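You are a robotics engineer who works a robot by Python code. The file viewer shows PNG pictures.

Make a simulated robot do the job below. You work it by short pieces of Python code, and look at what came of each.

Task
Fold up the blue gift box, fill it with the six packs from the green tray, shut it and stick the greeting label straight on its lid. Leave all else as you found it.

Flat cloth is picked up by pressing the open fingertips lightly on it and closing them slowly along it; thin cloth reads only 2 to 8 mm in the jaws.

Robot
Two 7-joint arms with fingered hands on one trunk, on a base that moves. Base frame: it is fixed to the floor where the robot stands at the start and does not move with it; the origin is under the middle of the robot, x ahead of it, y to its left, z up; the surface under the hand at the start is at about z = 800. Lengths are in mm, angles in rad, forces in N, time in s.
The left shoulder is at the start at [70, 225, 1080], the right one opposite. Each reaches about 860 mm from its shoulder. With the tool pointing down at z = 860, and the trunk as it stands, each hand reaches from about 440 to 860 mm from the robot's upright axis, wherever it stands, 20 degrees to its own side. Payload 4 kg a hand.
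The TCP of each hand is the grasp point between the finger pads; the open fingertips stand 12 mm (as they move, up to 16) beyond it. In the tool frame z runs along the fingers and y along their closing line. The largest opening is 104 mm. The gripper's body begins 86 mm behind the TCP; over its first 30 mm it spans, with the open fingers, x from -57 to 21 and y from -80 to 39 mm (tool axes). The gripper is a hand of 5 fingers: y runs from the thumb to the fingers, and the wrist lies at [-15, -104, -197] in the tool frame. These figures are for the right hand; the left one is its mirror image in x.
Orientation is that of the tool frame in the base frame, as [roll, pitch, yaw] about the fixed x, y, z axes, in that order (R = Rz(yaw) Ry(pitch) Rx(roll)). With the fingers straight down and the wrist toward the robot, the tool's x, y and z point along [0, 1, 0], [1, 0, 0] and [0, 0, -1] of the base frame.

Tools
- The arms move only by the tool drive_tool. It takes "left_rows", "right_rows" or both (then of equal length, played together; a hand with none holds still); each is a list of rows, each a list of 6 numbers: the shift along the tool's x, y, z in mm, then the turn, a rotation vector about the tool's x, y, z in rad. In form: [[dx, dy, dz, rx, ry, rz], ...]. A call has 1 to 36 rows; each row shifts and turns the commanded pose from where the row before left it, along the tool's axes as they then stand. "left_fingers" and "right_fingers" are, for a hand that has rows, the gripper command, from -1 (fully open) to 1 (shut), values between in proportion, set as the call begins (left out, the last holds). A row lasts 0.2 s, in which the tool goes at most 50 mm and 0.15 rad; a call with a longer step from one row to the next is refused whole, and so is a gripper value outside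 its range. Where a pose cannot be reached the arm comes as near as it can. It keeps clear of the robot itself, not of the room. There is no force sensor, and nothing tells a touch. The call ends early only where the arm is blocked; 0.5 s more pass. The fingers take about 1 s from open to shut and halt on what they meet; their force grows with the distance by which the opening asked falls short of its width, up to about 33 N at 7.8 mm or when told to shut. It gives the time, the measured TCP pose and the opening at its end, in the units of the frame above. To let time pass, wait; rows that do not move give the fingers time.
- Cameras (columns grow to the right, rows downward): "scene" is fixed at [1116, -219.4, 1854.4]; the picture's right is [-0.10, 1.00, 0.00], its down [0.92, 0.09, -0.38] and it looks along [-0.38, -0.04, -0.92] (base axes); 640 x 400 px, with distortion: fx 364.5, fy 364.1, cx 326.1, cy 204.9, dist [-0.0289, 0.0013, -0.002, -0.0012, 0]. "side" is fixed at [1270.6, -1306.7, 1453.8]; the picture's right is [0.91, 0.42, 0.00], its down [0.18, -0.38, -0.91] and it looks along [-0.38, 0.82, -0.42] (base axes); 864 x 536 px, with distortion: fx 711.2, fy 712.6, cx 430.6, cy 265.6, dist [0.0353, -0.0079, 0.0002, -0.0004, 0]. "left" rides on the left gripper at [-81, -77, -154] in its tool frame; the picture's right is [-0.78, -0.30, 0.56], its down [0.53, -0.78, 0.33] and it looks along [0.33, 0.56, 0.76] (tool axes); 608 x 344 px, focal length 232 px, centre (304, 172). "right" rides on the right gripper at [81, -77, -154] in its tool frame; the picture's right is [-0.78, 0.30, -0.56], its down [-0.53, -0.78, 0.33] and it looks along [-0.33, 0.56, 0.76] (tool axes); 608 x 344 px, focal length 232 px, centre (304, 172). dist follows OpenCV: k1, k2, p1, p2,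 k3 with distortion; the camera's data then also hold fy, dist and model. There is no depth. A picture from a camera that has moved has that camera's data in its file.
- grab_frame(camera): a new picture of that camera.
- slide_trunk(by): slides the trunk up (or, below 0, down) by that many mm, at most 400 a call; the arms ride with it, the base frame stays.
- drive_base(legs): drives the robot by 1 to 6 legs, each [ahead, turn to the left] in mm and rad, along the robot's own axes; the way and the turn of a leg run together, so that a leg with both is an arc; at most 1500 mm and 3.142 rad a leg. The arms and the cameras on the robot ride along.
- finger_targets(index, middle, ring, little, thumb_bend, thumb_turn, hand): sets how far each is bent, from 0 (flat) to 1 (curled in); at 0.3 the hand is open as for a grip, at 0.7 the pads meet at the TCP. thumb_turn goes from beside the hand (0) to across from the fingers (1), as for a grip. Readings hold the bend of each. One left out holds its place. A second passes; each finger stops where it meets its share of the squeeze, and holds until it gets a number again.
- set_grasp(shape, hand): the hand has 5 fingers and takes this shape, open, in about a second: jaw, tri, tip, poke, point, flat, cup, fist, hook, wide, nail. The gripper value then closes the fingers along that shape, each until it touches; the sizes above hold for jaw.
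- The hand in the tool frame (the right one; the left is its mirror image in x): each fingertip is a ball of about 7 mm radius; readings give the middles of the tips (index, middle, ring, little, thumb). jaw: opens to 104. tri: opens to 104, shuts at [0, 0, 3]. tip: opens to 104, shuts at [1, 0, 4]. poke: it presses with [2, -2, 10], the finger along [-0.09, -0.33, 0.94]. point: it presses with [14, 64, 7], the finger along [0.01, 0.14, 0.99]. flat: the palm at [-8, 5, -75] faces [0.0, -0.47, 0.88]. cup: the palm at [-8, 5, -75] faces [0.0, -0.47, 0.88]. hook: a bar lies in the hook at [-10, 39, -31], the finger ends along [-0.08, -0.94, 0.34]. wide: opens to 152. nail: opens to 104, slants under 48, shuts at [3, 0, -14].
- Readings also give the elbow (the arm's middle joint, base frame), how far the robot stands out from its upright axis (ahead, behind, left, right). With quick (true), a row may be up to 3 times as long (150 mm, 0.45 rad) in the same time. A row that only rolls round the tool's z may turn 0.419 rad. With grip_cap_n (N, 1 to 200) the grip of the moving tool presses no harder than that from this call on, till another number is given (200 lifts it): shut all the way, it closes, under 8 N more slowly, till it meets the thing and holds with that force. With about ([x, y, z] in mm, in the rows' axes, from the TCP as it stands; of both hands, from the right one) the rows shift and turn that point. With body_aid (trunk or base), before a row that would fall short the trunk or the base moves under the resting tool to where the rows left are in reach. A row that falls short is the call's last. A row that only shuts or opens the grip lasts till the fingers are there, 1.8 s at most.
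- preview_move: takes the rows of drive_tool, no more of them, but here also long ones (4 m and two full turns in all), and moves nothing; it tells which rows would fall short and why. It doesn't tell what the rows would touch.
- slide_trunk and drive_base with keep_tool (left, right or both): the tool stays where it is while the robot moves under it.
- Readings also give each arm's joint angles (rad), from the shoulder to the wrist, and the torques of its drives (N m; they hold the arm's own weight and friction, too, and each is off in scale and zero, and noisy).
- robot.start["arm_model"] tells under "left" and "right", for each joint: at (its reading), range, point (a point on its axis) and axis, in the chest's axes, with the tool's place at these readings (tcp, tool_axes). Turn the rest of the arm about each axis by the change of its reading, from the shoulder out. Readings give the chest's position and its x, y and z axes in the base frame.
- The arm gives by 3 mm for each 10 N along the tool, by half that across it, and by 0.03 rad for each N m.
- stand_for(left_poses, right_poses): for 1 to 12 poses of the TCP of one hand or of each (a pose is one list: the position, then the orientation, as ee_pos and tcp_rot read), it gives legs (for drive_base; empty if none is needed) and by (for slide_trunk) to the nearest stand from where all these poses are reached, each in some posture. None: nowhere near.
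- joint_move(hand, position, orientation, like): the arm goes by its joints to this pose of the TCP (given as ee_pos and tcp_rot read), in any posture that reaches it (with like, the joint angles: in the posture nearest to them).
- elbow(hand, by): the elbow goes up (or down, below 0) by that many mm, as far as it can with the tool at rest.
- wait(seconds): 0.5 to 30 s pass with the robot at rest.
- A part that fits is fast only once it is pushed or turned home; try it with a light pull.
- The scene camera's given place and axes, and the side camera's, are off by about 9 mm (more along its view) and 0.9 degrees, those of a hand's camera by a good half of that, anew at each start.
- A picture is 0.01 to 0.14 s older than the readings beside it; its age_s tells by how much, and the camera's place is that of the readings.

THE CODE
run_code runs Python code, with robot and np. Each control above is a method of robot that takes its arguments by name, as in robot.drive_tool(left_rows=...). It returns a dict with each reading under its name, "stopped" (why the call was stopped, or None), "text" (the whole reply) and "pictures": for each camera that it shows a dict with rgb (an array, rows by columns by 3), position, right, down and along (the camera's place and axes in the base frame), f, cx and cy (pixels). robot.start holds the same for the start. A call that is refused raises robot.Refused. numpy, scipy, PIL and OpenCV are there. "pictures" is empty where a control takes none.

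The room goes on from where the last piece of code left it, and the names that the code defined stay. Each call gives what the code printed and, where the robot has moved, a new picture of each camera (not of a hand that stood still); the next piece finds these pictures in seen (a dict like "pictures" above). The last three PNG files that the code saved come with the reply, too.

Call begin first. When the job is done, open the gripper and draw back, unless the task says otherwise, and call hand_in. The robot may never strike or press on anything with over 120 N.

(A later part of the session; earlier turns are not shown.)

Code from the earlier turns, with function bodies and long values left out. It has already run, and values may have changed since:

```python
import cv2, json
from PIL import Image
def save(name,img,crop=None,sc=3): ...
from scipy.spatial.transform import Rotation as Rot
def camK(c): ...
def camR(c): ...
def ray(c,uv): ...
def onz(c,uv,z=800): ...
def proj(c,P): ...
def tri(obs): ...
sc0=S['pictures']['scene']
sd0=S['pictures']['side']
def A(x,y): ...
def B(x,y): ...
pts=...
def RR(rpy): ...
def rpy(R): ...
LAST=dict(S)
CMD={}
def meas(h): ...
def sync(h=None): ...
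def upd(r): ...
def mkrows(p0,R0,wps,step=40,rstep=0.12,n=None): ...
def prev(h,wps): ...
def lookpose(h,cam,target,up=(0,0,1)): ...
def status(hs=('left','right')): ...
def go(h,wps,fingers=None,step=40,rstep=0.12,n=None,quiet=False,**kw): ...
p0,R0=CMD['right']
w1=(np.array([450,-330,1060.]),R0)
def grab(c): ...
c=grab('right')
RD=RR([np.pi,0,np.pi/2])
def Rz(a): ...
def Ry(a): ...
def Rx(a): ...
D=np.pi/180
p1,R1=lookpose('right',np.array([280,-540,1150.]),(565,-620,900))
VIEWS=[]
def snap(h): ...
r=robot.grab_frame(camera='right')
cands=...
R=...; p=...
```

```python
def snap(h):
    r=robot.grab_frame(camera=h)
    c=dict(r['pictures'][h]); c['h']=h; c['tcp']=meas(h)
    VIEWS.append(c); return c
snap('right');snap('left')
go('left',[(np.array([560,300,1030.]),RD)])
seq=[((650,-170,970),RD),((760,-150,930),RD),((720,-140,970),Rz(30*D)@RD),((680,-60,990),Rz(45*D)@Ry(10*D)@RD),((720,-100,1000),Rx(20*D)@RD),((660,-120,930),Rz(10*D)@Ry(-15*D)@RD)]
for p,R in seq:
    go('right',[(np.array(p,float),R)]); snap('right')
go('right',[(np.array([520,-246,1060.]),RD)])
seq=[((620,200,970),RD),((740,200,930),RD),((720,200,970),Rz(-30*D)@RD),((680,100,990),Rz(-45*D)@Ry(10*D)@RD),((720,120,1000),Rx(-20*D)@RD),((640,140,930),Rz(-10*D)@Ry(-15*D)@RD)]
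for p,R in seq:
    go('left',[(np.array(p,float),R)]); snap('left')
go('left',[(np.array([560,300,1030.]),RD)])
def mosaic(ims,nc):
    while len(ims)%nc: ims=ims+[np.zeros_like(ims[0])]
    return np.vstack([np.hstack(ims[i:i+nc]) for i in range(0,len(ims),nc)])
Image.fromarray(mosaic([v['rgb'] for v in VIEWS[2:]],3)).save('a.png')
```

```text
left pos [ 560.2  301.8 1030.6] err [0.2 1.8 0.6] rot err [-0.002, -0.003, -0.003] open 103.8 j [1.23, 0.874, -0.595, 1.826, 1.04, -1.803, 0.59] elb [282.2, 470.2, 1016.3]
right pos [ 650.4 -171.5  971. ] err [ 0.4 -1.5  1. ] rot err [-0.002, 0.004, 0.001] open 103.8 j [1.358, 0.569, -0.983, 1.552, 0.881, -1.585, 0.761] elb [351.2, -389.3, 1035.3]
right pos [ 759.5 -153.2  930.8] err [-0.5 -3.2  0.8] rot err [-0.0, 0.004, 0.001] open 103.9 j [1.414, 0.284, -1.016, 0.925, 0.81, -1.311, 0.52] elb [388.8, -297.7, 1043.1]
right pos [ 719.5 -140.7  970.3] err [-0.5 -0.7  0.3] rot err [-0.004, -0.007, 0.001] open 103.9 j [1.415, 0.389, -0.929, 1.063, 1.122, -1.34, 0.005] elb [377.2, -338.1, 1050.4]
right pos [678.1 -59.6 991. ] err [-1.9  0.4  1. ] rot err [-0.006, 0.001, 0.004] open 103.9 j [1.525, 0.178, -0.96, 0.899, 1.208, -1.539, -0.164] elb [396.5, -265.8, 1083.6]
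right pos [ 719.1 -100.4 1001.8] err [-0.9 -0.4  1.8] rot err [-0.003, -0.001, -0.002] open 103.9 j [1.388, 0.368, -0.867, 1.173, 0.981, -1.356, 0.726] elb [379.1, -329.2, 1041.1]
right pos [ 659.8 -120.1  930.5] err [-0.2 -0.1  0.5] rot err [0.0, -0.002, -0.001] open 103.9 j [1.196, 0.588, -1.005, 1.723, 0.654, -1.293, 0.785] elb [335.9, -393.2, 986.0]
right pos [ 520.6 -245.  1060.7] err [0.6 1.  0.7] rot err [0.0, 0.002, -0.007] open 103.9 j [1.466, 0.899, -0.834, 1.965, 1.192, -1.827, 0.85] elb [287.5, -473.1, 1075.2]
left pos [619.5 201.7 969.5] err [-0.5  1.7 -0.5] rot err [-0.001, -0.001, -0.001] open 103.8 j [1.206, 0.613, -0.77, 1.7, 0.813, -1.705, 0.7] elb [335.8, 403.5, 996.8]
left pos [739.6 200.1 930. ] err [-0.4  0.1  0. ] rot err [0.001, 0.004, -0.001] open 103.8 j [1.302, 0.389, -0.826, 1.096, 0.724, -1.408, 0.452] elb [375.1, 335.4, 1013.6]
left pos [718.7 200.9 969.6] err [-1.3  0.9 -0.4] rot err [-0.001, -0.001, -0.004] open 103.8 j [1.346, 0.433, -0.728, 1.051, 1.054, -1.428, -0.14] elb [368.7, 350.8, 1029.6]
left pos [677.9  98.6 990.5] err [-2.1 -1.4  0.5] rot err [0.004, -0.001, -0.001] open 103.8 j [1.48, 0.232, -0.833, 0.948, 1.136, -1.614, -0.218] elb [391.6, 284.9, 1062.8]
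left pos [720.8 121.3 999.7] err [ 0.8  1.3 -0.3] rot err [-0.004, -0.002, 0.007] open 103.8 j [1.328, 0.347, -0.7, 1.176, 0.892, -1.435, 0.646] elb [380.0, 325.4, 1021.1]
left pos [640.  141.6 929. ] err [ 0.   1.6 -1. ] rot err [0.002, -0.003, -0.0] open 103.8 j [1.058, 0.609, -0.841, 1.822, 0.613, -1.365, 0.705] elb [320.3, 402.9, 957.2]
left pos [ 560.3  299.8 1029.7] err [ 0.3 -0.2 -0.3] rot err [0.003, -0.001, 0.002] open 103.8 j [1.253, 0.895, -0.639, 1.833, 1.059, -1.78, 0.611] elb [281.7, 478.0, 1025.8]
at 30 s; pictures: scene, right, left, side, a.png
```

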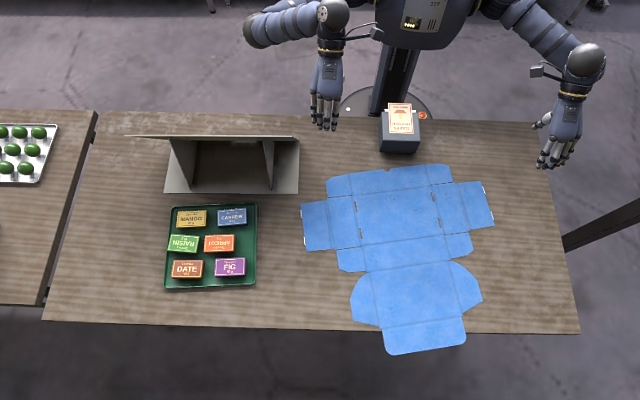

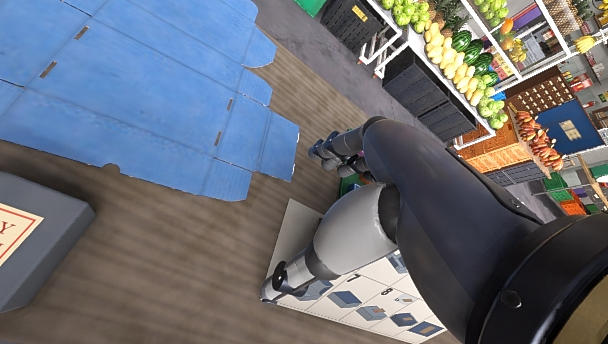

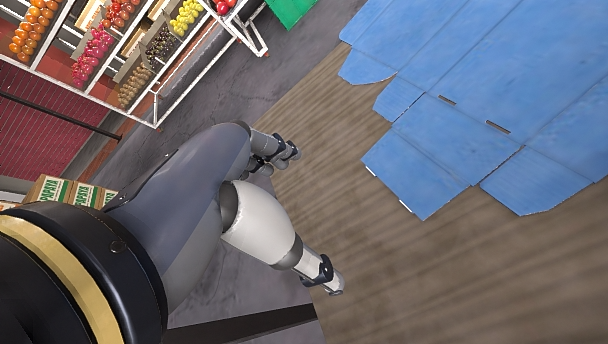

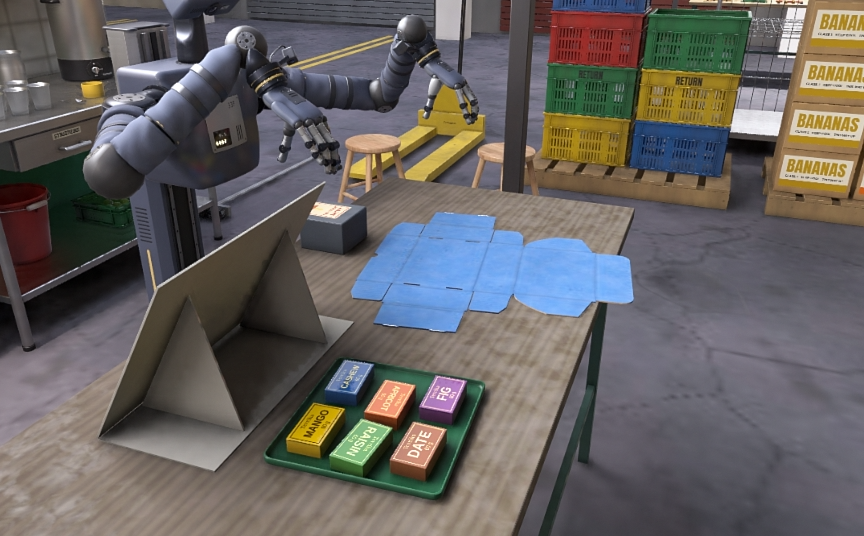

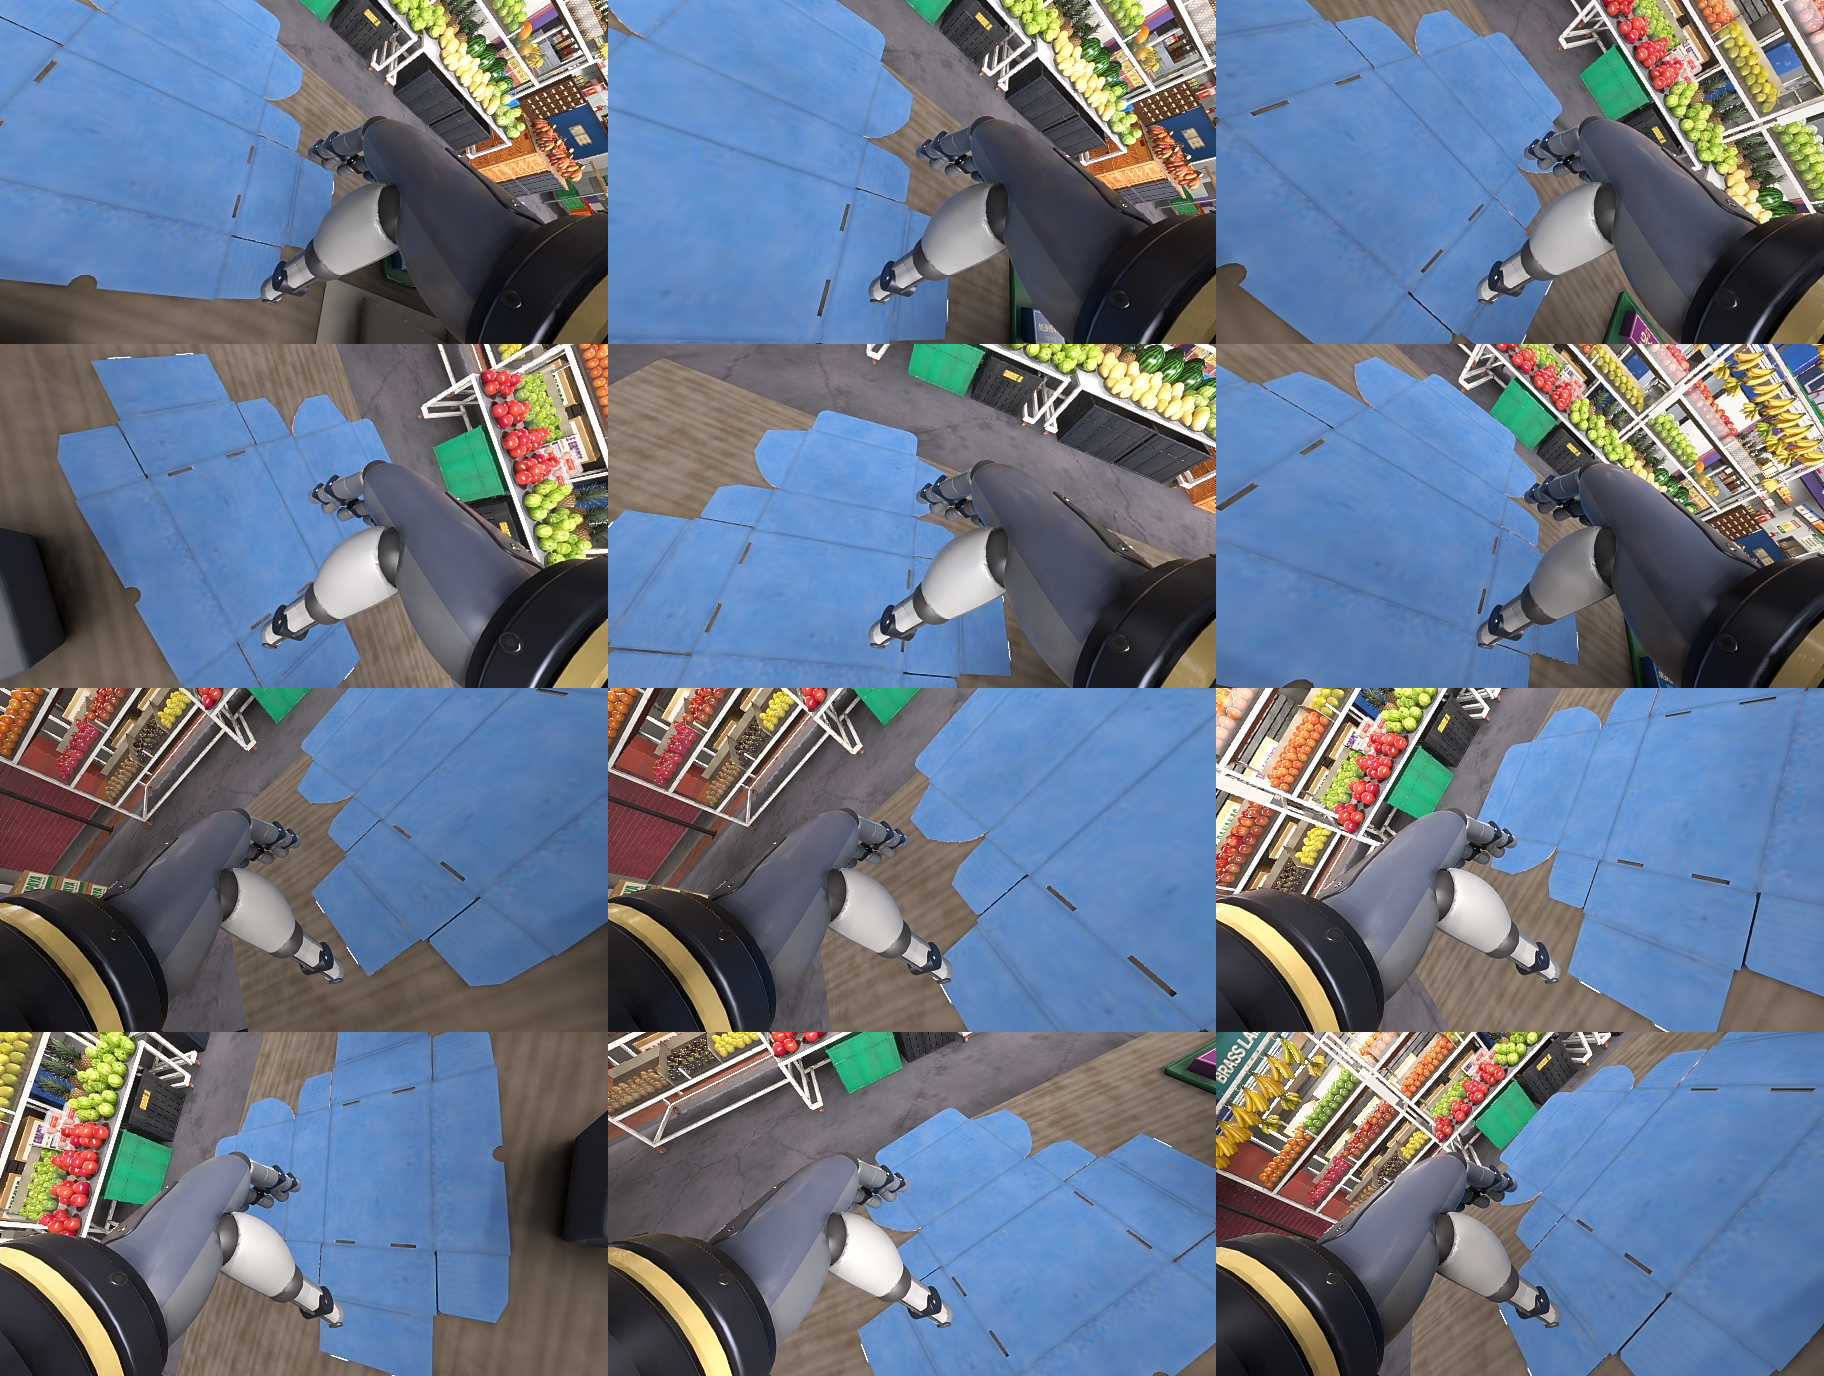

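```python
from scipy.optimize import least_squares
from scipy import ndimage as ndi
slots0=np.array([onz(sc0,[A(303,467)],815)[0],onz(sc0,[A(322,573)],815)[0],onz(sc0,[A(611,427)],815)[0],onz(sc0,[A(638,531)],815)[0]])
print(slots0)
def blueness(im):
    f=im.astype(float); return (f[...,2]-f[...,0])/(f.sum(2)+20)
def blobs(im):
    b=blueness(im); m=b>0.17
    holes=ndi.binary_fill_holes(m)&~m
    lab,n=ndi.label(holes,np.ones((3,3)));out=[]
    for i in range(1,n+1):
        k=lab==i
        if 8<k.sum()<700:
            kd=ndi.binary_dilation(k,iterations=2)
            g=im[...,2].astype(float); bg=np.median(g[ndi.binary_dilation(kd,iterations=2)&~kd])
            w=np.clip(bg-g-15,0,None)*kd
            if w.sum()>0: out.append((ndi.center_of_mass(w)[::-1],k.sum()))
    return out
v=VIEWS[6]
for i,v in enumerate(VIEWS):
    bl=blobs(v['rgb']);pr=proj(v,slots0)
    print(i,[ (np.round(p).tolist(), [ (np.round(np.array(b)-p,1).tolist(),int(a)) for b,a in bl if np.linalg.norm(np.array(b)-p)<22]) for p in pr if 0<p[0]<608 and 0<p[1]<344])
```

```text
[[ 686.8 -169.7  815. ]
 [ 771.  -150.   815. ]
 [ 630.5   67.8  815. ]
 [ 715.3   87.1  815. ]]
0 [([220.0, 152.0], [([-9.7, -3.7], 91), ([-11.3, 16.7], 13)]), ([232.0, 116.0], [([0.3, -16.8], 9), ([9.8, -12.4], 13), ([-8.3, -3.9], 65)]), ([44.0, 85.0], [([-12.0, -5.1], 162)]), ([80.0, 45.0], [([-11.4, -4.8], 123)])]
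1 [([598.0, 49.0], []), ([524.0, 31.0], [([-15.2, 13.2], 118)]), ([439.0, 186.0], [([-10.9, 3.9], 134)]), ([396.0, 151.0], [([-7.4, 5.7], 94)])]
2 [([249.0, 212.0], [([-13.5, -5.1], 135)]), ([262.0, 159.0], [([7.2, -20.0], 25), ([-11.4, -5.1], 96)]), ([5.0, 142.0], []), ([62.0, 77.0], [([-16.7, -6.5], 233)])]
3 [([234.0, 305.0], [([-19.2, -7.1], 265)]), ([252.0, 224.0], [([-16.0, -6.7], 162)])]
4 [([227.0, 272.0], [([-11.8, -11.0], 187)]), ([269.0, 221.0], [([-9.8, -9.1], 105)]), ([63.0, 118.0], [([-9.8, -10.5], 253)]), ([141.0, 89.0], [([-9.5, -9.1], 157)])]
5 [([268.0, 290.0], []), ([311.0, 254.0], []), ([185.0, 138.0], [([-6.1, -11.1], 141)]), ([242.0, 120.0], [([-6.2, -10.2], 104)])]
6 [([307.0, 298.0], []), ([310.0, 237.0], [([-9.4, -2.4], 103)]), ([114.0, 278.0], [([-9.4, -4.3], 199)]), ([146.0, 211.0], [([-9.1, -2.8], 145)])]
7 [([281.0, 262.0], [([-15.2, -4.7], 159), ([1.4, 14.7], 21)]), ([290.0, 206.0], [([10.3, -14.3], 44), ([-11.6, -4.8], 87)]), ([41.0, 160.0], []), ([113.0, 109.0], [([-16.7, -6.5], 194)])]
8 [([468.0, 178.0], [([-15.4, 4.7], 183)]), ([411.0, 137.0], [([-9.9, 6.6], 125)])]
9 [([578.0, 291.0], []), ([470.0, 204.0], [([-17.7, 5.6], 260)])]
10 [([467.0, 11.0], [([-5.4, 14.4], 113)]), ([505.0, 180.0], [([-10.1, 10.5], 237)]), ([418.0, 165.0], [([-4.2, 9.5], 150)])]
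11 [([405.0, 45.0], [([-1.1, 12.5], 122)]), ([350.0, 60.0], [([0.6, 10.4], 85)]), ([405.0, 206.0], [([-2.0, 7.0], 142)]), ([344.0, 203.0], [([0.7, 6.6], 111)])]
12 [([552.0, 203.0], [([-20.5, 4.5], 182)]), ([491.0, 161.0], [([-15.6, 5.2], 109)]), ([405.0, 314.0], [([-14.0, -2.0], 184)]), ([361.0, 253.0], [([-10.4, 1.4], 127)])]
13 [([596.0, 36.0], []), ([498.0, 41.0], [([-10.9, 15.4], 136)]), ([432.0, 223.0], [([-10.0, 8.1], 215)]), ([373.0, 185.0], [([-5.4, 8.4], 123)])]
at 30 s; pictures: none, as the robot has not moved
```

```python
OBS=[]  # view, point id, uv
for i,v in enumerate(VIEWS):
    bl=blobs(v['rgb']);pr=proj(v,slots0)
    for j,p in enumerate(pr):
        c=[b for b,a in bl if np.linalg.norm(np.array(b)-p)<24 and a>60]
        if len(c)==1: OBS.append((i,j,np.array(c[0])))
print(len(OBS))
P0=[tri([(VIEWS[i],uv) for i,jj,uv in OBS if jj==j])[0] for j in range(4)]
print(np.array(P0))
# background tracks
sift=cv2.SIFT_create(1500)
handmask={}
mk=np.ones((344,608),np.uint8)
cv2.fillPoly(mk,[np.array([(300,140),(375,108),(470,150),(560,205),(608,205),(608,344),(250,344),(250,280),(305,225)])],0)
handmask['right']=mk;handmask['left']=mk[:,::-1].copy()
KP=[]
for v in VIEWS:
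    g=cv2.resize(cv2.cvtColor(v['rgb'],cv2.COLOR_RGB2GRAY),None,fx=2,fy=2,interpolation=cv2.INTER_CUBIC)
    k,d=sift.detectAndCompute(g,cv2.resize(handmask[v['h']],None,fx=2,fy=2,interpolation=cv2.INTER_NEAREST))
    KP.append(((np.array([x.pt for x in k])-0.25+.5)/2-.5,d))
PAIRS=[]
bf=cv2.BFMatcher()
for i in range(len(VIEWS)):
    for j in range(i+1,len(VIEWS)):
        ms=[m for m,n in bf.knnMatch(KP[i][1],KP[j][1],k=2) if m.distance<0.6*n.distance]
        if len(ms)<6: continue
        a=KP[i][0][[m.queryIdx for m in ms]];b=KP[j][0][[m.trainIdx for m in ms]]
        ra,rb=ray(VIEWS[i],a),ray(VIEWS[j],b);t=VIEWS[j]['position']-VIEWS[i]['position']
        n=np.cross(t,ra);n/=np.linalg.norm(n,axis=1,keepdims=True)
        ok=(np.abs((n*rb).sum(1))<0.04)&((ra*rb).sum(1)>0.95)
        if ok.sum()>5: PAIRS.append((i,j,a[ok][:40],b[ok][:40]))
print(len(PAIRS),sum(len(p[2]) for p in PAIRS))
def corr(c,x,e=None):
    Rc=camR(c); Rn=Rot.from_rotvec(x[3:6]).as_matrix()@Rc; pos=np.array(c['position'],float)+Rc.T@x[:3]
    if e is not None: Rn=Rot.from_rotvec(e[3:6]).as_matrix()@Rn; pos=pos+e[:3]
    d=dict(c);d['position']=pos;d['right'],d['down'],d['along']=Rn;return d
NV=len(VIEWS)
def unpack(x): return {'left':x[:6],'right':x[6:12]},x[12:24].reshape(4,3),x[24:].reshape(NV,6)
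def res(x):
    X,P,E=unpack(x);cs=[corr(v,X[v['h']],E[i]) for i,v in enumerate(VIEWS)]
    r=[(proj(cs[i],P[j])[0]-uv)/0.5 for i,j,uv in OBS]
    for i,j,a,b in PAIRS:
        ra,rb=ray(cs[i],a),ray(cs[j],b);t=cs[j]['position']-cs[i]['position']
        n=np.cross(t,ra);n/=np.linalg.norm(n,axis=1,keepdims=True)
        r.append((n*rb).sum(1)*232/1.0)
    r.append((E/np.array([.6,.6,.6,.002,.002,.002])).ravel())
    r.append(x[:12]/np.array([3,3,3,.007,.007,.007]*2))
    return np.concatenate(r)
x0=np.r_[np.zeros(12),np.ravel(P0),np.zeros(NV*6)]
sol=least_squares(res,x0,loss='soft_l1',x_scale=np.r_[[3,3,3,.007,.007,.007]*2,[3]*12,[.6,.6,.6,.002,.002,.002]*NV],max_nfev=15)
X,P,E=unpack(sol.x)
for h in X: print(h,X[h][:3],np.round(X[h][3:]/D,2).tolist())
print(P); rr=res(sol.x); print('slot rms px',np.sqrt(np.mean(rr[:2*len(OBS)]**2))*.5, 'E',E[:,:3].std(),E[:,3:].std())
cov=np.linalg.inv(sol.jac.T@sol.jac);print(np.round(np.sqrt(np.diag(cov))[:24],3).tolist())
```

```text
41
[[ 687.  -151.9  806.1]
 [ 771.9 -132.9  806.8]
 [ 631.5   81.8  813.3]
 [ 713.9  101.5  812.8]]
50 1156
left [-0.6  3.8 -5.9] [0.22, -0.08, 0.16]
right [3.4 2.9 4.2] [0.2, 0.55, 0.06]
[[ 685.2 -155.1  802.7]
 [ 770.2 -135.2  803.3]
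 [ 629.1   82.4  804.3]
 [ 713.5  102.3  804.6]]
slot rms px 0.24975702387533388 E 0.3302653373562849 0.0009338656819462434
[1.236, 1.053, 1.637, 0.002, 0.002, 0.003, 1.291, 1.042, 1.645, 0.002, 0.003, 0.003, 1.188, 1.166, 1.95, 1.291, 1.191, 1.968, 1.097, 0.99, 1.973, 1.158, 1.003, 1.96]
at 30 s; pictures: none, as the robot has not moved
```

```python
CX=dict(X)
def cal(c,name): return corr(c,CX[name]) if name in CX else c
CV=[corr(v,X[v['h']],E[i]) for i,v in enumerate(VIEWS)]
Pm=P.copy()
c0=Pm.mean(0);dv=(Pm[2]+Pm[3]-Pm[0]-Pm[1]);th0=np.arctan2(dv[1],dv[0])-np.pi/2
print(c0,th0/D,np.linalg.norm(dv)/2)
BOX={'c':np.array([c0[0],c0[1],0.]),'th':th0}
def W(q): return np.array(q,float)@Rz(BOX['th']).T+BOX['c']
def Wi(p): return (np.array(p,float)-BOX['c'])@Rz(BOX['th'])
def ortho(c,z,u0,u1,v0,v1,s=2,mask=None,frame=W):
    # picture: up=+u, left=+v
    us=u1-(np.arange(int((u1-u0)*s))+.5)/s; vs=v1-(np.arange(int((v1-v0)*s))+.5)/s
    U,V=np.meshgrid(us,vs,indexing='ij');Pw=frame(np.stack([U,V,np.full_like(U,z)],-1).reshape(-1,3))
    q=(Pw-c['position'])@camR(c).T
    x=q[:,0]/q[:,2];y=q[:,1]/q[:,2]
    if 'dist' in c:
        k1,k2,p1,p2,k3=c['dist'];r2=x*x+y*y;f=1+k1*r2+k2*r2*r2
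        x,y=x*f+2*p1*x*y+p2*(r2+2*x*x),y*f+p1*(r2+2*y*y)+2*p2*x*y
    mx=(x*c['f']+c['cx']).reshape(U.shape).astype(np.float32);my=(y*c.get('fy',c['f'])+c['cy']).reshape(U.shape).astype(np.float32)
    mx[q[:,2].reshape(U.shape)<1]=-100
    im=cv2.remap(c['rgb'],mx,my,cv2.INTER_CUBIC)
    if mask is None: return im
    w=cv2.remap(mask,mx,my,cv2.INTER_NEAREST)/np.maximum(q[:,2].reshape(U.shape),1)**4
    return im,w
def grid(im,u0,u1,v0,v1,s,st=50):
    im=im.copy()
    for u in range(int(np.ceil(u0/10))*10,int(u1),10):
        y=int((u1-u)*s);cv2.line(im,(0,y),(14 if u%st else 28,y),(255,255,0),1)
        if u%st==0: cv2.putText(im,str(u),(30,y+4),0,.45,(255,255,0),1)
    for v in range(int(np.ceil(v0/10))*10,int(v1),10):
        x=int((v1-v)*s);cv2.line(im,(x,0),(x,14 if v%st else 28),(255,255,0),1)
        if v%st==0: cv2.putText(im,str(v),(x-14,42),0,.45,(255,255,0),1)
    return im
ext=(-200,360,-320,320)
acc=0;ws=0
for c in CV:
    im,w=ortho(c,803.5,*ext,2,handmask[c['h']]);acc=acc+im*w[...,None];ws=ws+w
mos=(acc/np.maximum(ws,1e-30)[...,None]).astype(np.uint8)
Image.fromarray(grid(mos,*ext,2)).save('a.png')
```

```text
[699.5 -26.4 803.7] 13.374666768389757 244.09760079010096
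at 30 s; pictures: a.png
```

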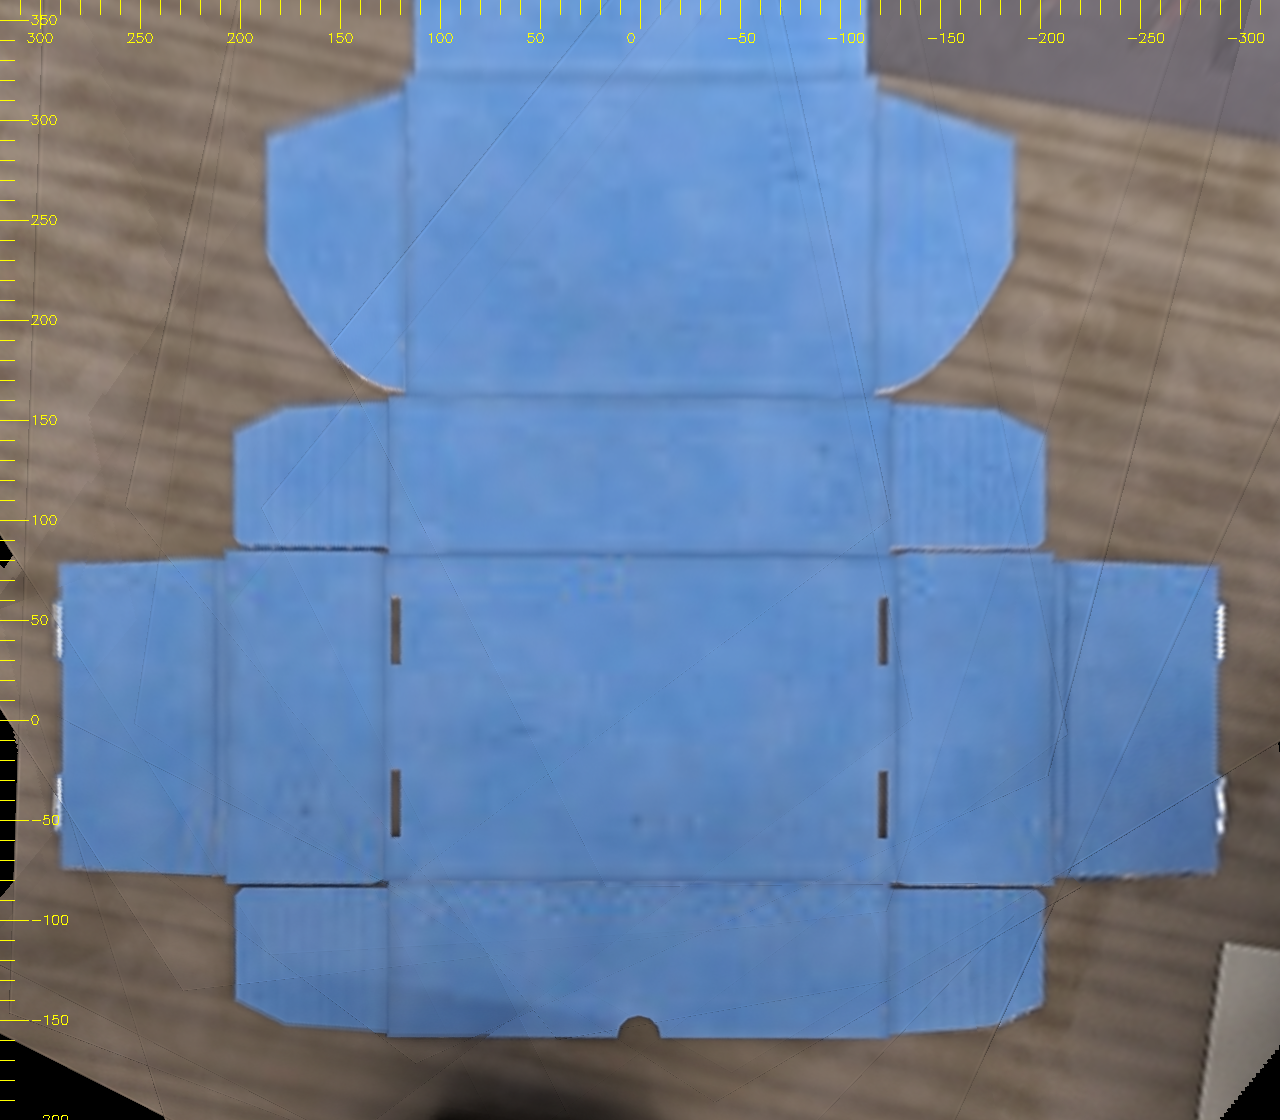

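```python
BOX['c']=W((0.75,0.5,0))
def M(x,y,z=803.5): return (np.array([360-(y+.5)/2,320-(x+.5)/2,z])@Rz(th0).T)+np.array([c0[0],c0[1],0])
mp=[(M(883,804),A(303,467),B(527,457)),(M(883,630),A(322,573),B(696,473)),(M(396,803),A(611,427),B(623,272)),(M(396,630),A(638,531),B(771,287)),
(M(1218,874),A(82,457),B(374,613)),(M(1218,566),A(106,645),B(703,650)),(M(62,868),A(803,365),B(626,169)),(M(59,564),A(858,541),B(864,187)),
(M(1015,140),A(293,922),B(1196,586)),(M(267,135),A(811,843),B(1208,279)),(M(639,1016),A(427,327),B(392,338)),(M(1044,1003),A(183,367),B(291,513)),(M(235,1000),A(676,305),B(488,210)),
(M(1046,436),A(237,714),B(874,573)),(M(234,433),A(775,640),B(955,246))]
for nm,c,k in (('scene',sc0,1),('side',sd0,2)):
    Pw=np.array([m[0] for m in mp]);uv=np.array([m[k] for m in mp])
    f=lambda x: np.r_[(proj(corr(c,x),Pw)-uv).ravel()/0.5,x/np.array([6,6,9,.012,.012,.012])]
    s=least_squares(f,np.zeros(6),x_scale=[6,6,9,.012,.012,.012],loss='soft_l1');CX[nm]=s.x
    print(nm,s.x[:3],s.x[3:]/D,np.round(f(s.x)[:-6]*.5,1))
def tips(h):
    p,R=meas(h);return p+np.array(LAST[h+'_fingertips'])@R.T
def draw(c,pts,crop=None,sc=3,col=(255,0,0),lines=None):
    im=c['rgb'];x0=y0=0
    if crop: x0,y0,x1,y1=crop;im=im[y0:y1,x0:x1]
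    im=cv2.resize(im,None,fx=sc,fy=sc,interpolation=cv2.INTER_CUBIC)
    T=lambda P:((proj(c,P)-(x0,y0)+.5)*sc-.5)
    if pts is not None and len(pts):
        for q in T(pts): cv2.circle(im,(int(round(q[0])),int(round(q[1]))),2,col,-1)
    for L in (lines or []):
        L=np.array(L,float)
        if ((L-c['position'])@c['along']).min()<5: continue
        cv2.polylines(im,[np.round(T(L)*8).astype(np.int32)],False,(255,255,0),1,cv2.LINE_AA,3)
    return im
tp=np.vstack([tips('left'),tips('right')])
a=draw(cal(grab('scene'),'scene'),tp,(290,60,610,200),4)
b=draw(cal(grab('side'),'side'),tp,(230,50,550,190),4)
Image.fromarray(np.vstack([a,b])).save('a.png')
```

```text
scene [ 5.1 -0.1  5.3] [ 0.3 -0.5 -0.1] [ 0.2  0.1  0.4  0.2 -0.6  0.2 -0.3 -0.1  0.3 -0.7  0.4  0.  -0.9 -0.2  0.4  0.  -0.3 -0.   0.3  0.3  0.7  0.  -0.1 -0.3 -0.5  0.1 -0.1  0.3 -0.  -0.2]
side [-6.6  0.6  6.1] [0.4 0.1 0.2] [ 0.3  0.2  0.5  0.3  0.1  0.4 -0.1 -0.3 -0.8 -0.   0.3 -0.4 -0.4 -0.1 -0.2 -0.3 -0.4  0.5  0.6 -0.3 -0.4  1.1  0.2 -0.3  0.8 -0.  -0.5 -0.4 -0.   0.2]
at 30 s; pictures: a.png
```

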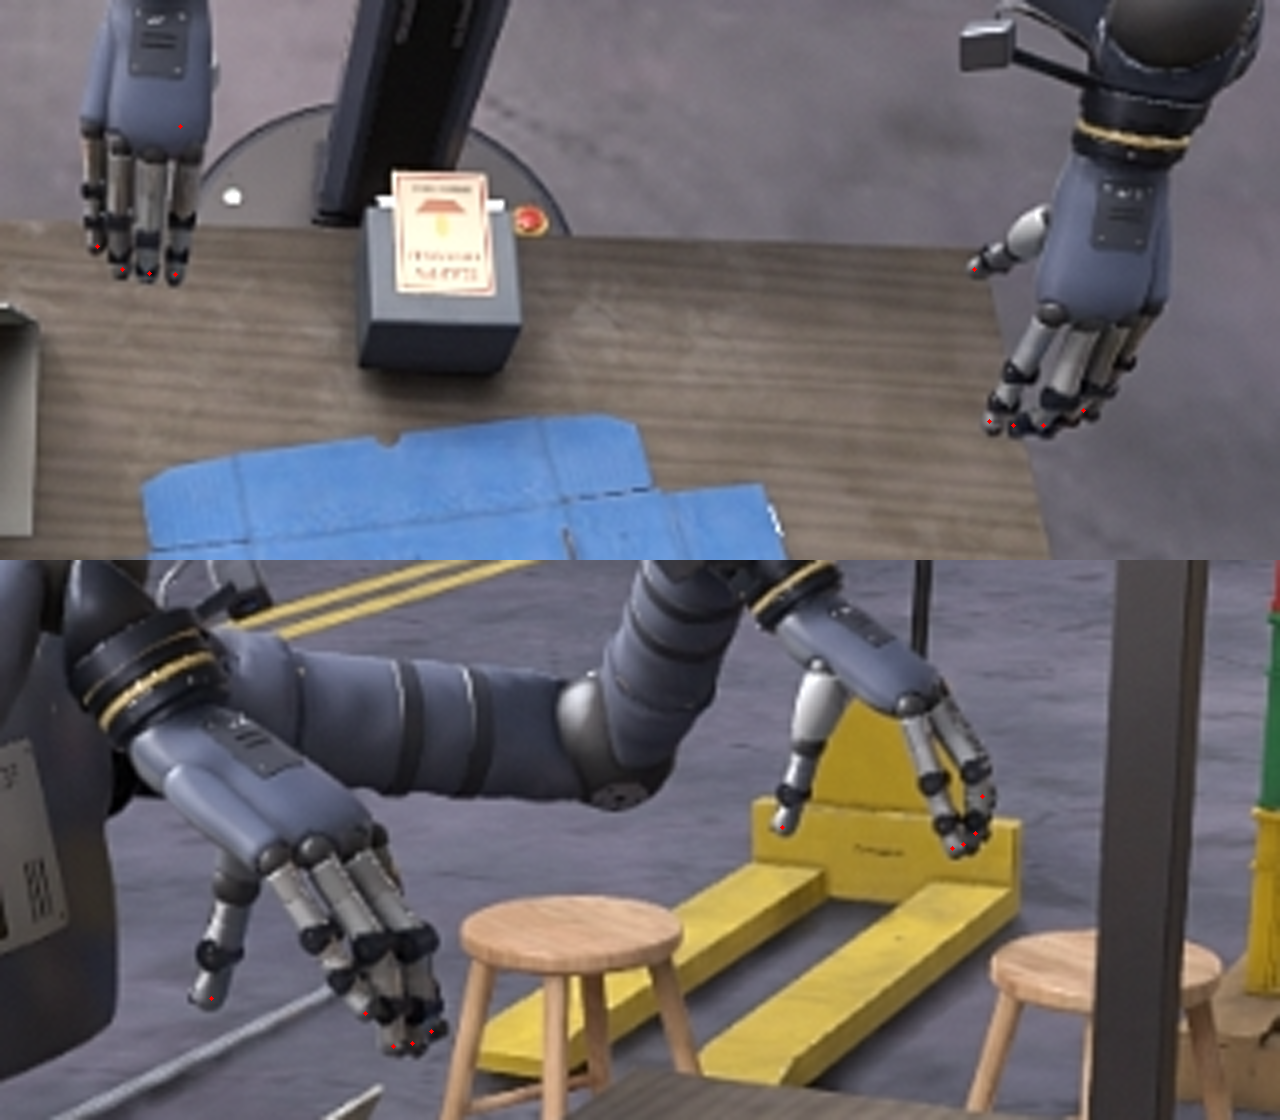

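```python
def grip(h,val,n=1,**kw):
    return upd(robot.drive_tool(**{h+'_rows':[[0]*6]*n,h+'_fingers':val},**kw))
def shape(h,s): return upd(robot.set_grasp(shape=s,hand=h))
def fing(h,**k): return upd(robot.finger_targets(hand=h,**k))
def hs(h): print(h,LAST[h+'_shape'],LAST[h+'_opening'],LAST[h+'_bend'],LAST[h+'_fingertips'])
go('left',[(np.array([600,150,1000.]),RD)])
ims=[];ims2=[]
def rec():
    hs('left');ims.append(grab('left')['rgb'][90:330,170:410])
    c=cal(grab('side'),'side');u=proj(c,meas('left')[0]+(0,0,40))[0].astype(int)
    ims2.append(cv2.resize(c['rgb'][u[1]-50:u[1]+50,u[0]-50:u[0]+50],(360,360),interpolation=cv2.INTER_CUBIC))
shape('left','nail');rec()
for v in (-0.4,0,0.2,0.5,1):
    grip('left',v);rec()
for s in ('poke','point','flat','hook'):
    shape('left',s);rec()
Image.fromarray(cv2.resize(mosaic(ims,5),None,fx=1.5,fy=1.5,interpolation=cv2.INTER_CUBIC)).save('a.png')
Image.fromarray(mosaic(ims2,5)).save('b.png')
```

```text
left pos [ 599.9  150.4 1000.4] err [-0.1  0.4  0.4] rot err [0.003, -0.003, 0.004] open 103.8 j [1.325, 0.531, -0.846, 1.73, 0.843, -1.801, 0.827] elb [356.7, 376.7, 1019.7]
left nail 103.3 [0.31, 0.92, 0.93, 0.93, 0.3, 0.97] [[-0.9, 57.8, 3.4], [9.4, -2.3, -45.2], [24.3, -6.9, -51.6], [37.0, -8.4, -57.9], [-0.4, -59.3, 2.3]]
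left nail 71.6 [0.48, 0.94, 0.96, 0.97, 0.45, 1.0] [[-0.2, 35.1, 4.9], [7.6, -2.6, -48.8], [25.0, -6.0, -56.6], [35.8, -7.9, -62.9], [-1.1, -34.8, 3.6]]
left nail 52.4 [0.58, 0.93, 0.95, 0.97, 0.38, 1.0] [[-1.3, 31.7, -11.0], [8.7, -3.9, -47.8], [26.0, -7.0, -56.0], [35.9, -8.1, -62.3], [-0.6, -32.0, -11.1]]
left nail 42.7 [0.64, 0.93, 0.95, 0.96, 0.42, 1.0] [[-1.1, 27.8, -14.4], [8.8, -4.0, -47.5], [24.9, -6.7, -54.1], [35.9, -8.1, -62.3], [-0.8, -27.9, -15.0]]
left nail 25.0 [0.71, 0.93, 0.95, 0.96, 0.5, 1.0] [[-1.6, 19.7, -13.6], [8.8, -4.0, -47.5], [24.9, -6.7, -54.1], [35.9, -8.1, -62.3], [-2.2, -20.1, -14.8]]
left nail 0.0 [0.76, 0.93, 0.95, 0.96, 0.51, 1.0] [[-6.1, 4.5, -13.2], [8.8, -4.0, -47.5], [24.9, -6.7, -54.1], [35.8, -7.9, -60.8], [-1.9, -7.0, -15.1]]
left poke 0.0 [0.7, 0.9, 0.93, 0.92, 1.0, 0.93] [[-2.6, 3.5, 3.8], [10.0, -2.9, -42.0], [25.2, -6.6, -51.7], [38.1, -8.8, -54.7], [-11.1, 0.2, -38.0]]
left point 0.0 [0.28, 0.98, 0.96, 0.96, 0.99, 0.6] [[-14.5, 63.6, -1.2], [10.1, -7.1, -55.0], [25.1, -11.5, -57.3], [38.5, -10.0, -62.2], [-19.3, 33.9, -27.1]]
left flat 96.1 [0.02, 0.05, 0.04, 0.15, 0.33, 0.12] [[-11.9, 95.7, -22.5], [10.8, 99.0, -11.7], [32.5, 93.2, -19.4], [56.9, 65.3, -28.2], [-42.2, 57.0, -46.8]]
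left hook 40.0 [0.55, 0.48, 0.55, 0.6, 0.75, 0.14] [[-8.1, 35.6, -14.1], [10.1, 41.0, -7.8], [29.1, 33.8, -15.0], [48.4, 27.2, -27.3], [-48.4, 49.7, -42.4]]
at 44 s; pictures: scene, left, side, a.png, b.png
```

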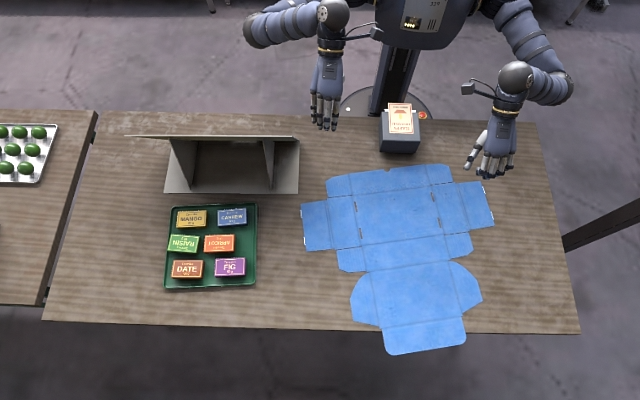

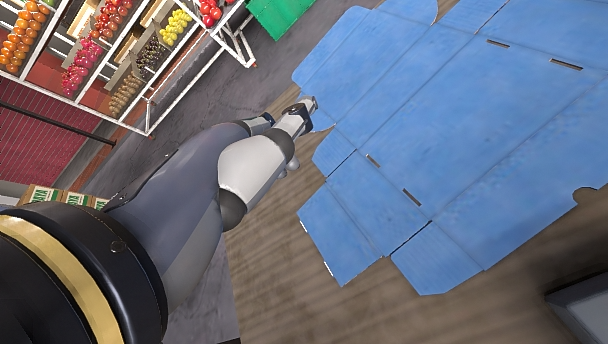

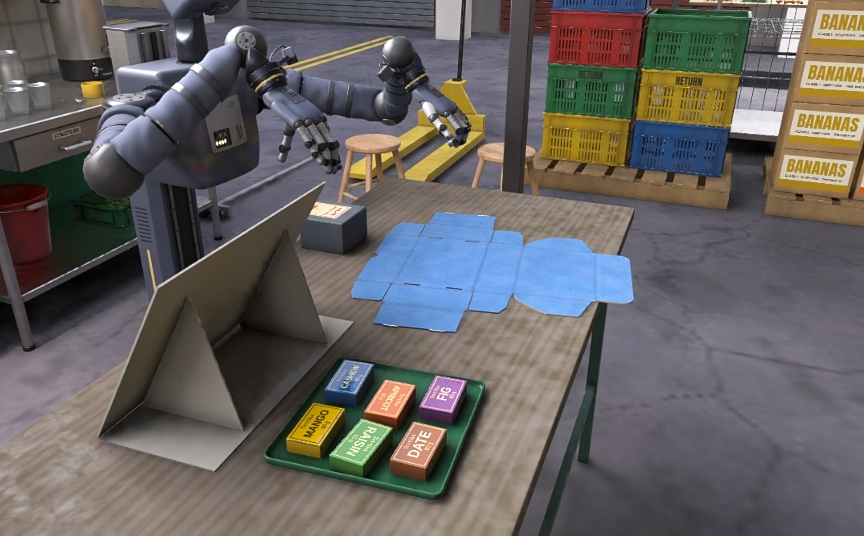

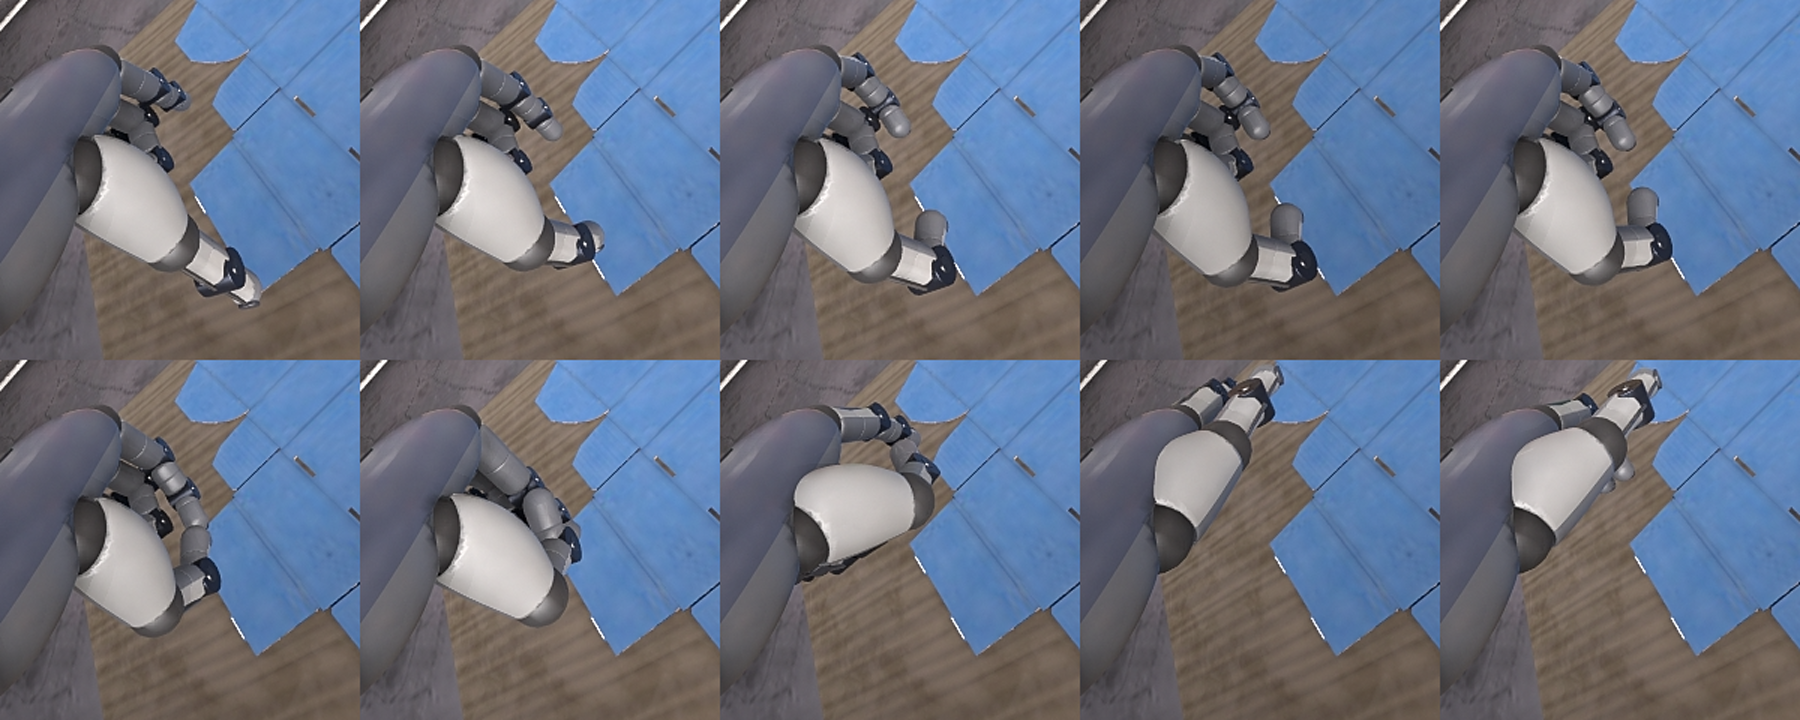

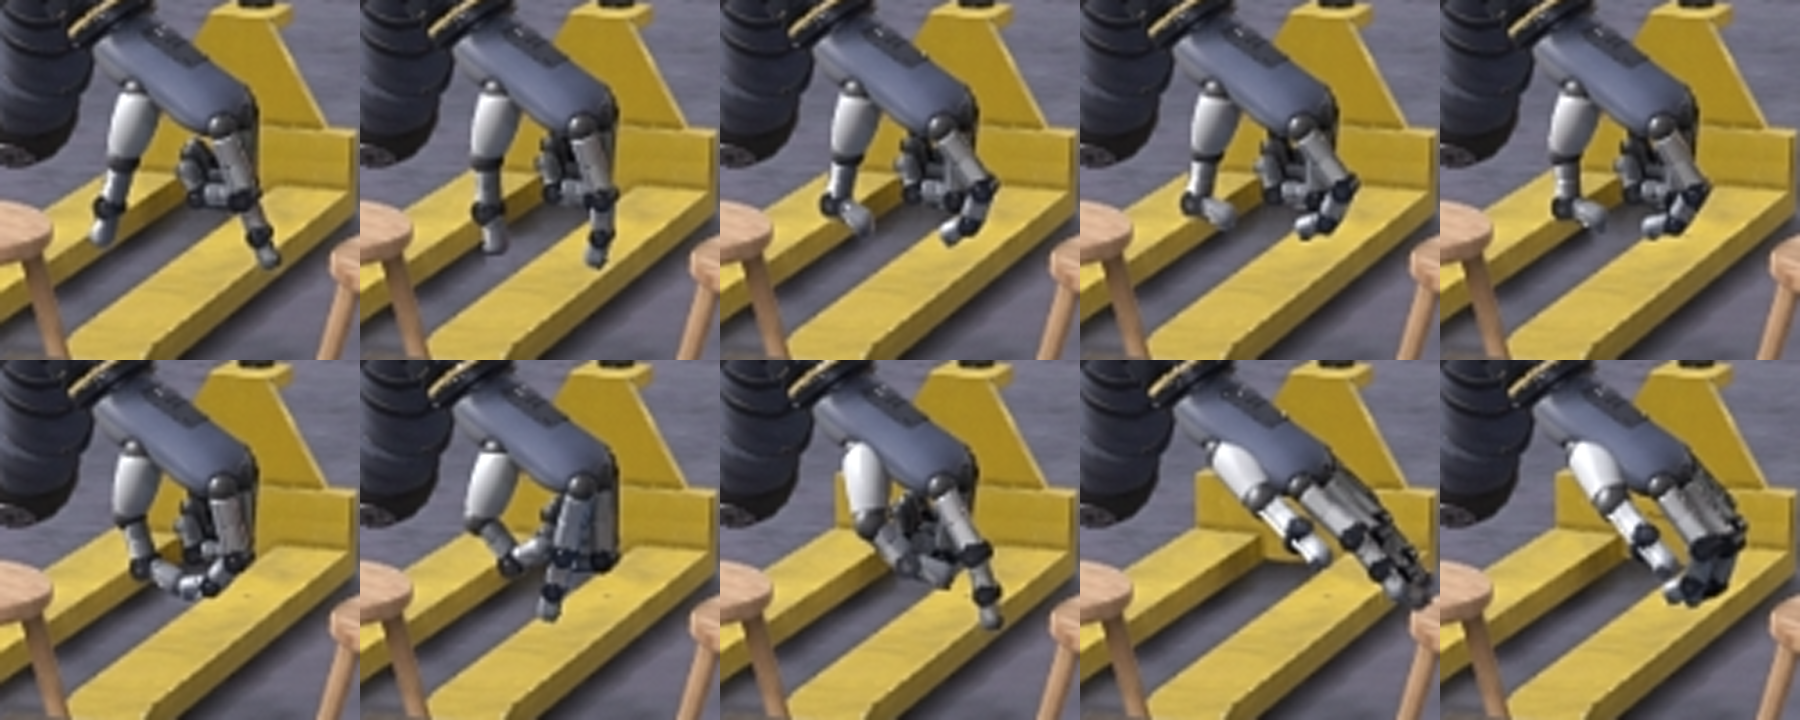

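```python
import time
shape('left','jaw');grip('left',-1)
sc=cal(sc0,'scene');sd=cal(sd0,'side')
for k in ('block1','block2'): print(k,tri([(sc,pts[k][0]),(sd,pts[k][1])]))
print('block bottom',onz(sc,[A(400,247),A(543,254)],801),onz(sd,[B(253,337),B(348,268),B(85,310)],801))
print('board top', tri([(sc,(293,136)),(sd,(324,182))]), tri([(sc,(124,135)),(sd,(160,287))]))
print('board base',onz(sc,[(164,192),(298,193),(299,141)],801))
print('table',onz(sc,[(43,320),(580,334),(540,120),(97,112)],801))
ident=lambda q:q
ext=(280,1120,-850,520)
im=ortho(sc,802,*ext,1.2,frame=ident)
Image.fromarray(grid(im,*ext,1.2,100)).save('a.png')
save('b.png',sd0['rgb'],(250,345,500,510),5)
```

```text
block1 (array([485.9, -89.6, 875.9]), [np.float64(0.1980748529491835), np.float64(0.22187061434788116)])
block2 (array([477. ,  29.4, 875.4]), [np.float64(0.3639148892908283), np.float64(0.5582171239050165)])
block bottom [[481.7 -86.7 801. ]
 [477.   31.7 801. ]] [[480.1 -81.9 801. ]
 [478.9  26.1 801. ]
 [375.1 -90.8 801. ]]
board top (array([ 615.3, -338.3, 1064.1]), [np.float64(0.3846506800255597), np.float64(0.5120349906798051)]) (array([ 657.8, -759.6, 1069.6]), [np.float64(0.5094322956449051), np.float64(1.1357578019826138)])
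board base [[ 693.1 -758.6  801. ]
 [ 656.7 -337.5  801. ]
 [ 467.5 -356.9  801. ]]
table [[ 1108.8  -998.6   801. ]
 [ 1010.    492.    801. ]
 [  301.1   469.6   801. ]
 [  416.  -1071.9   801. ]]
at 45 s; pictures: scene, left, side, a.png, b.png
```

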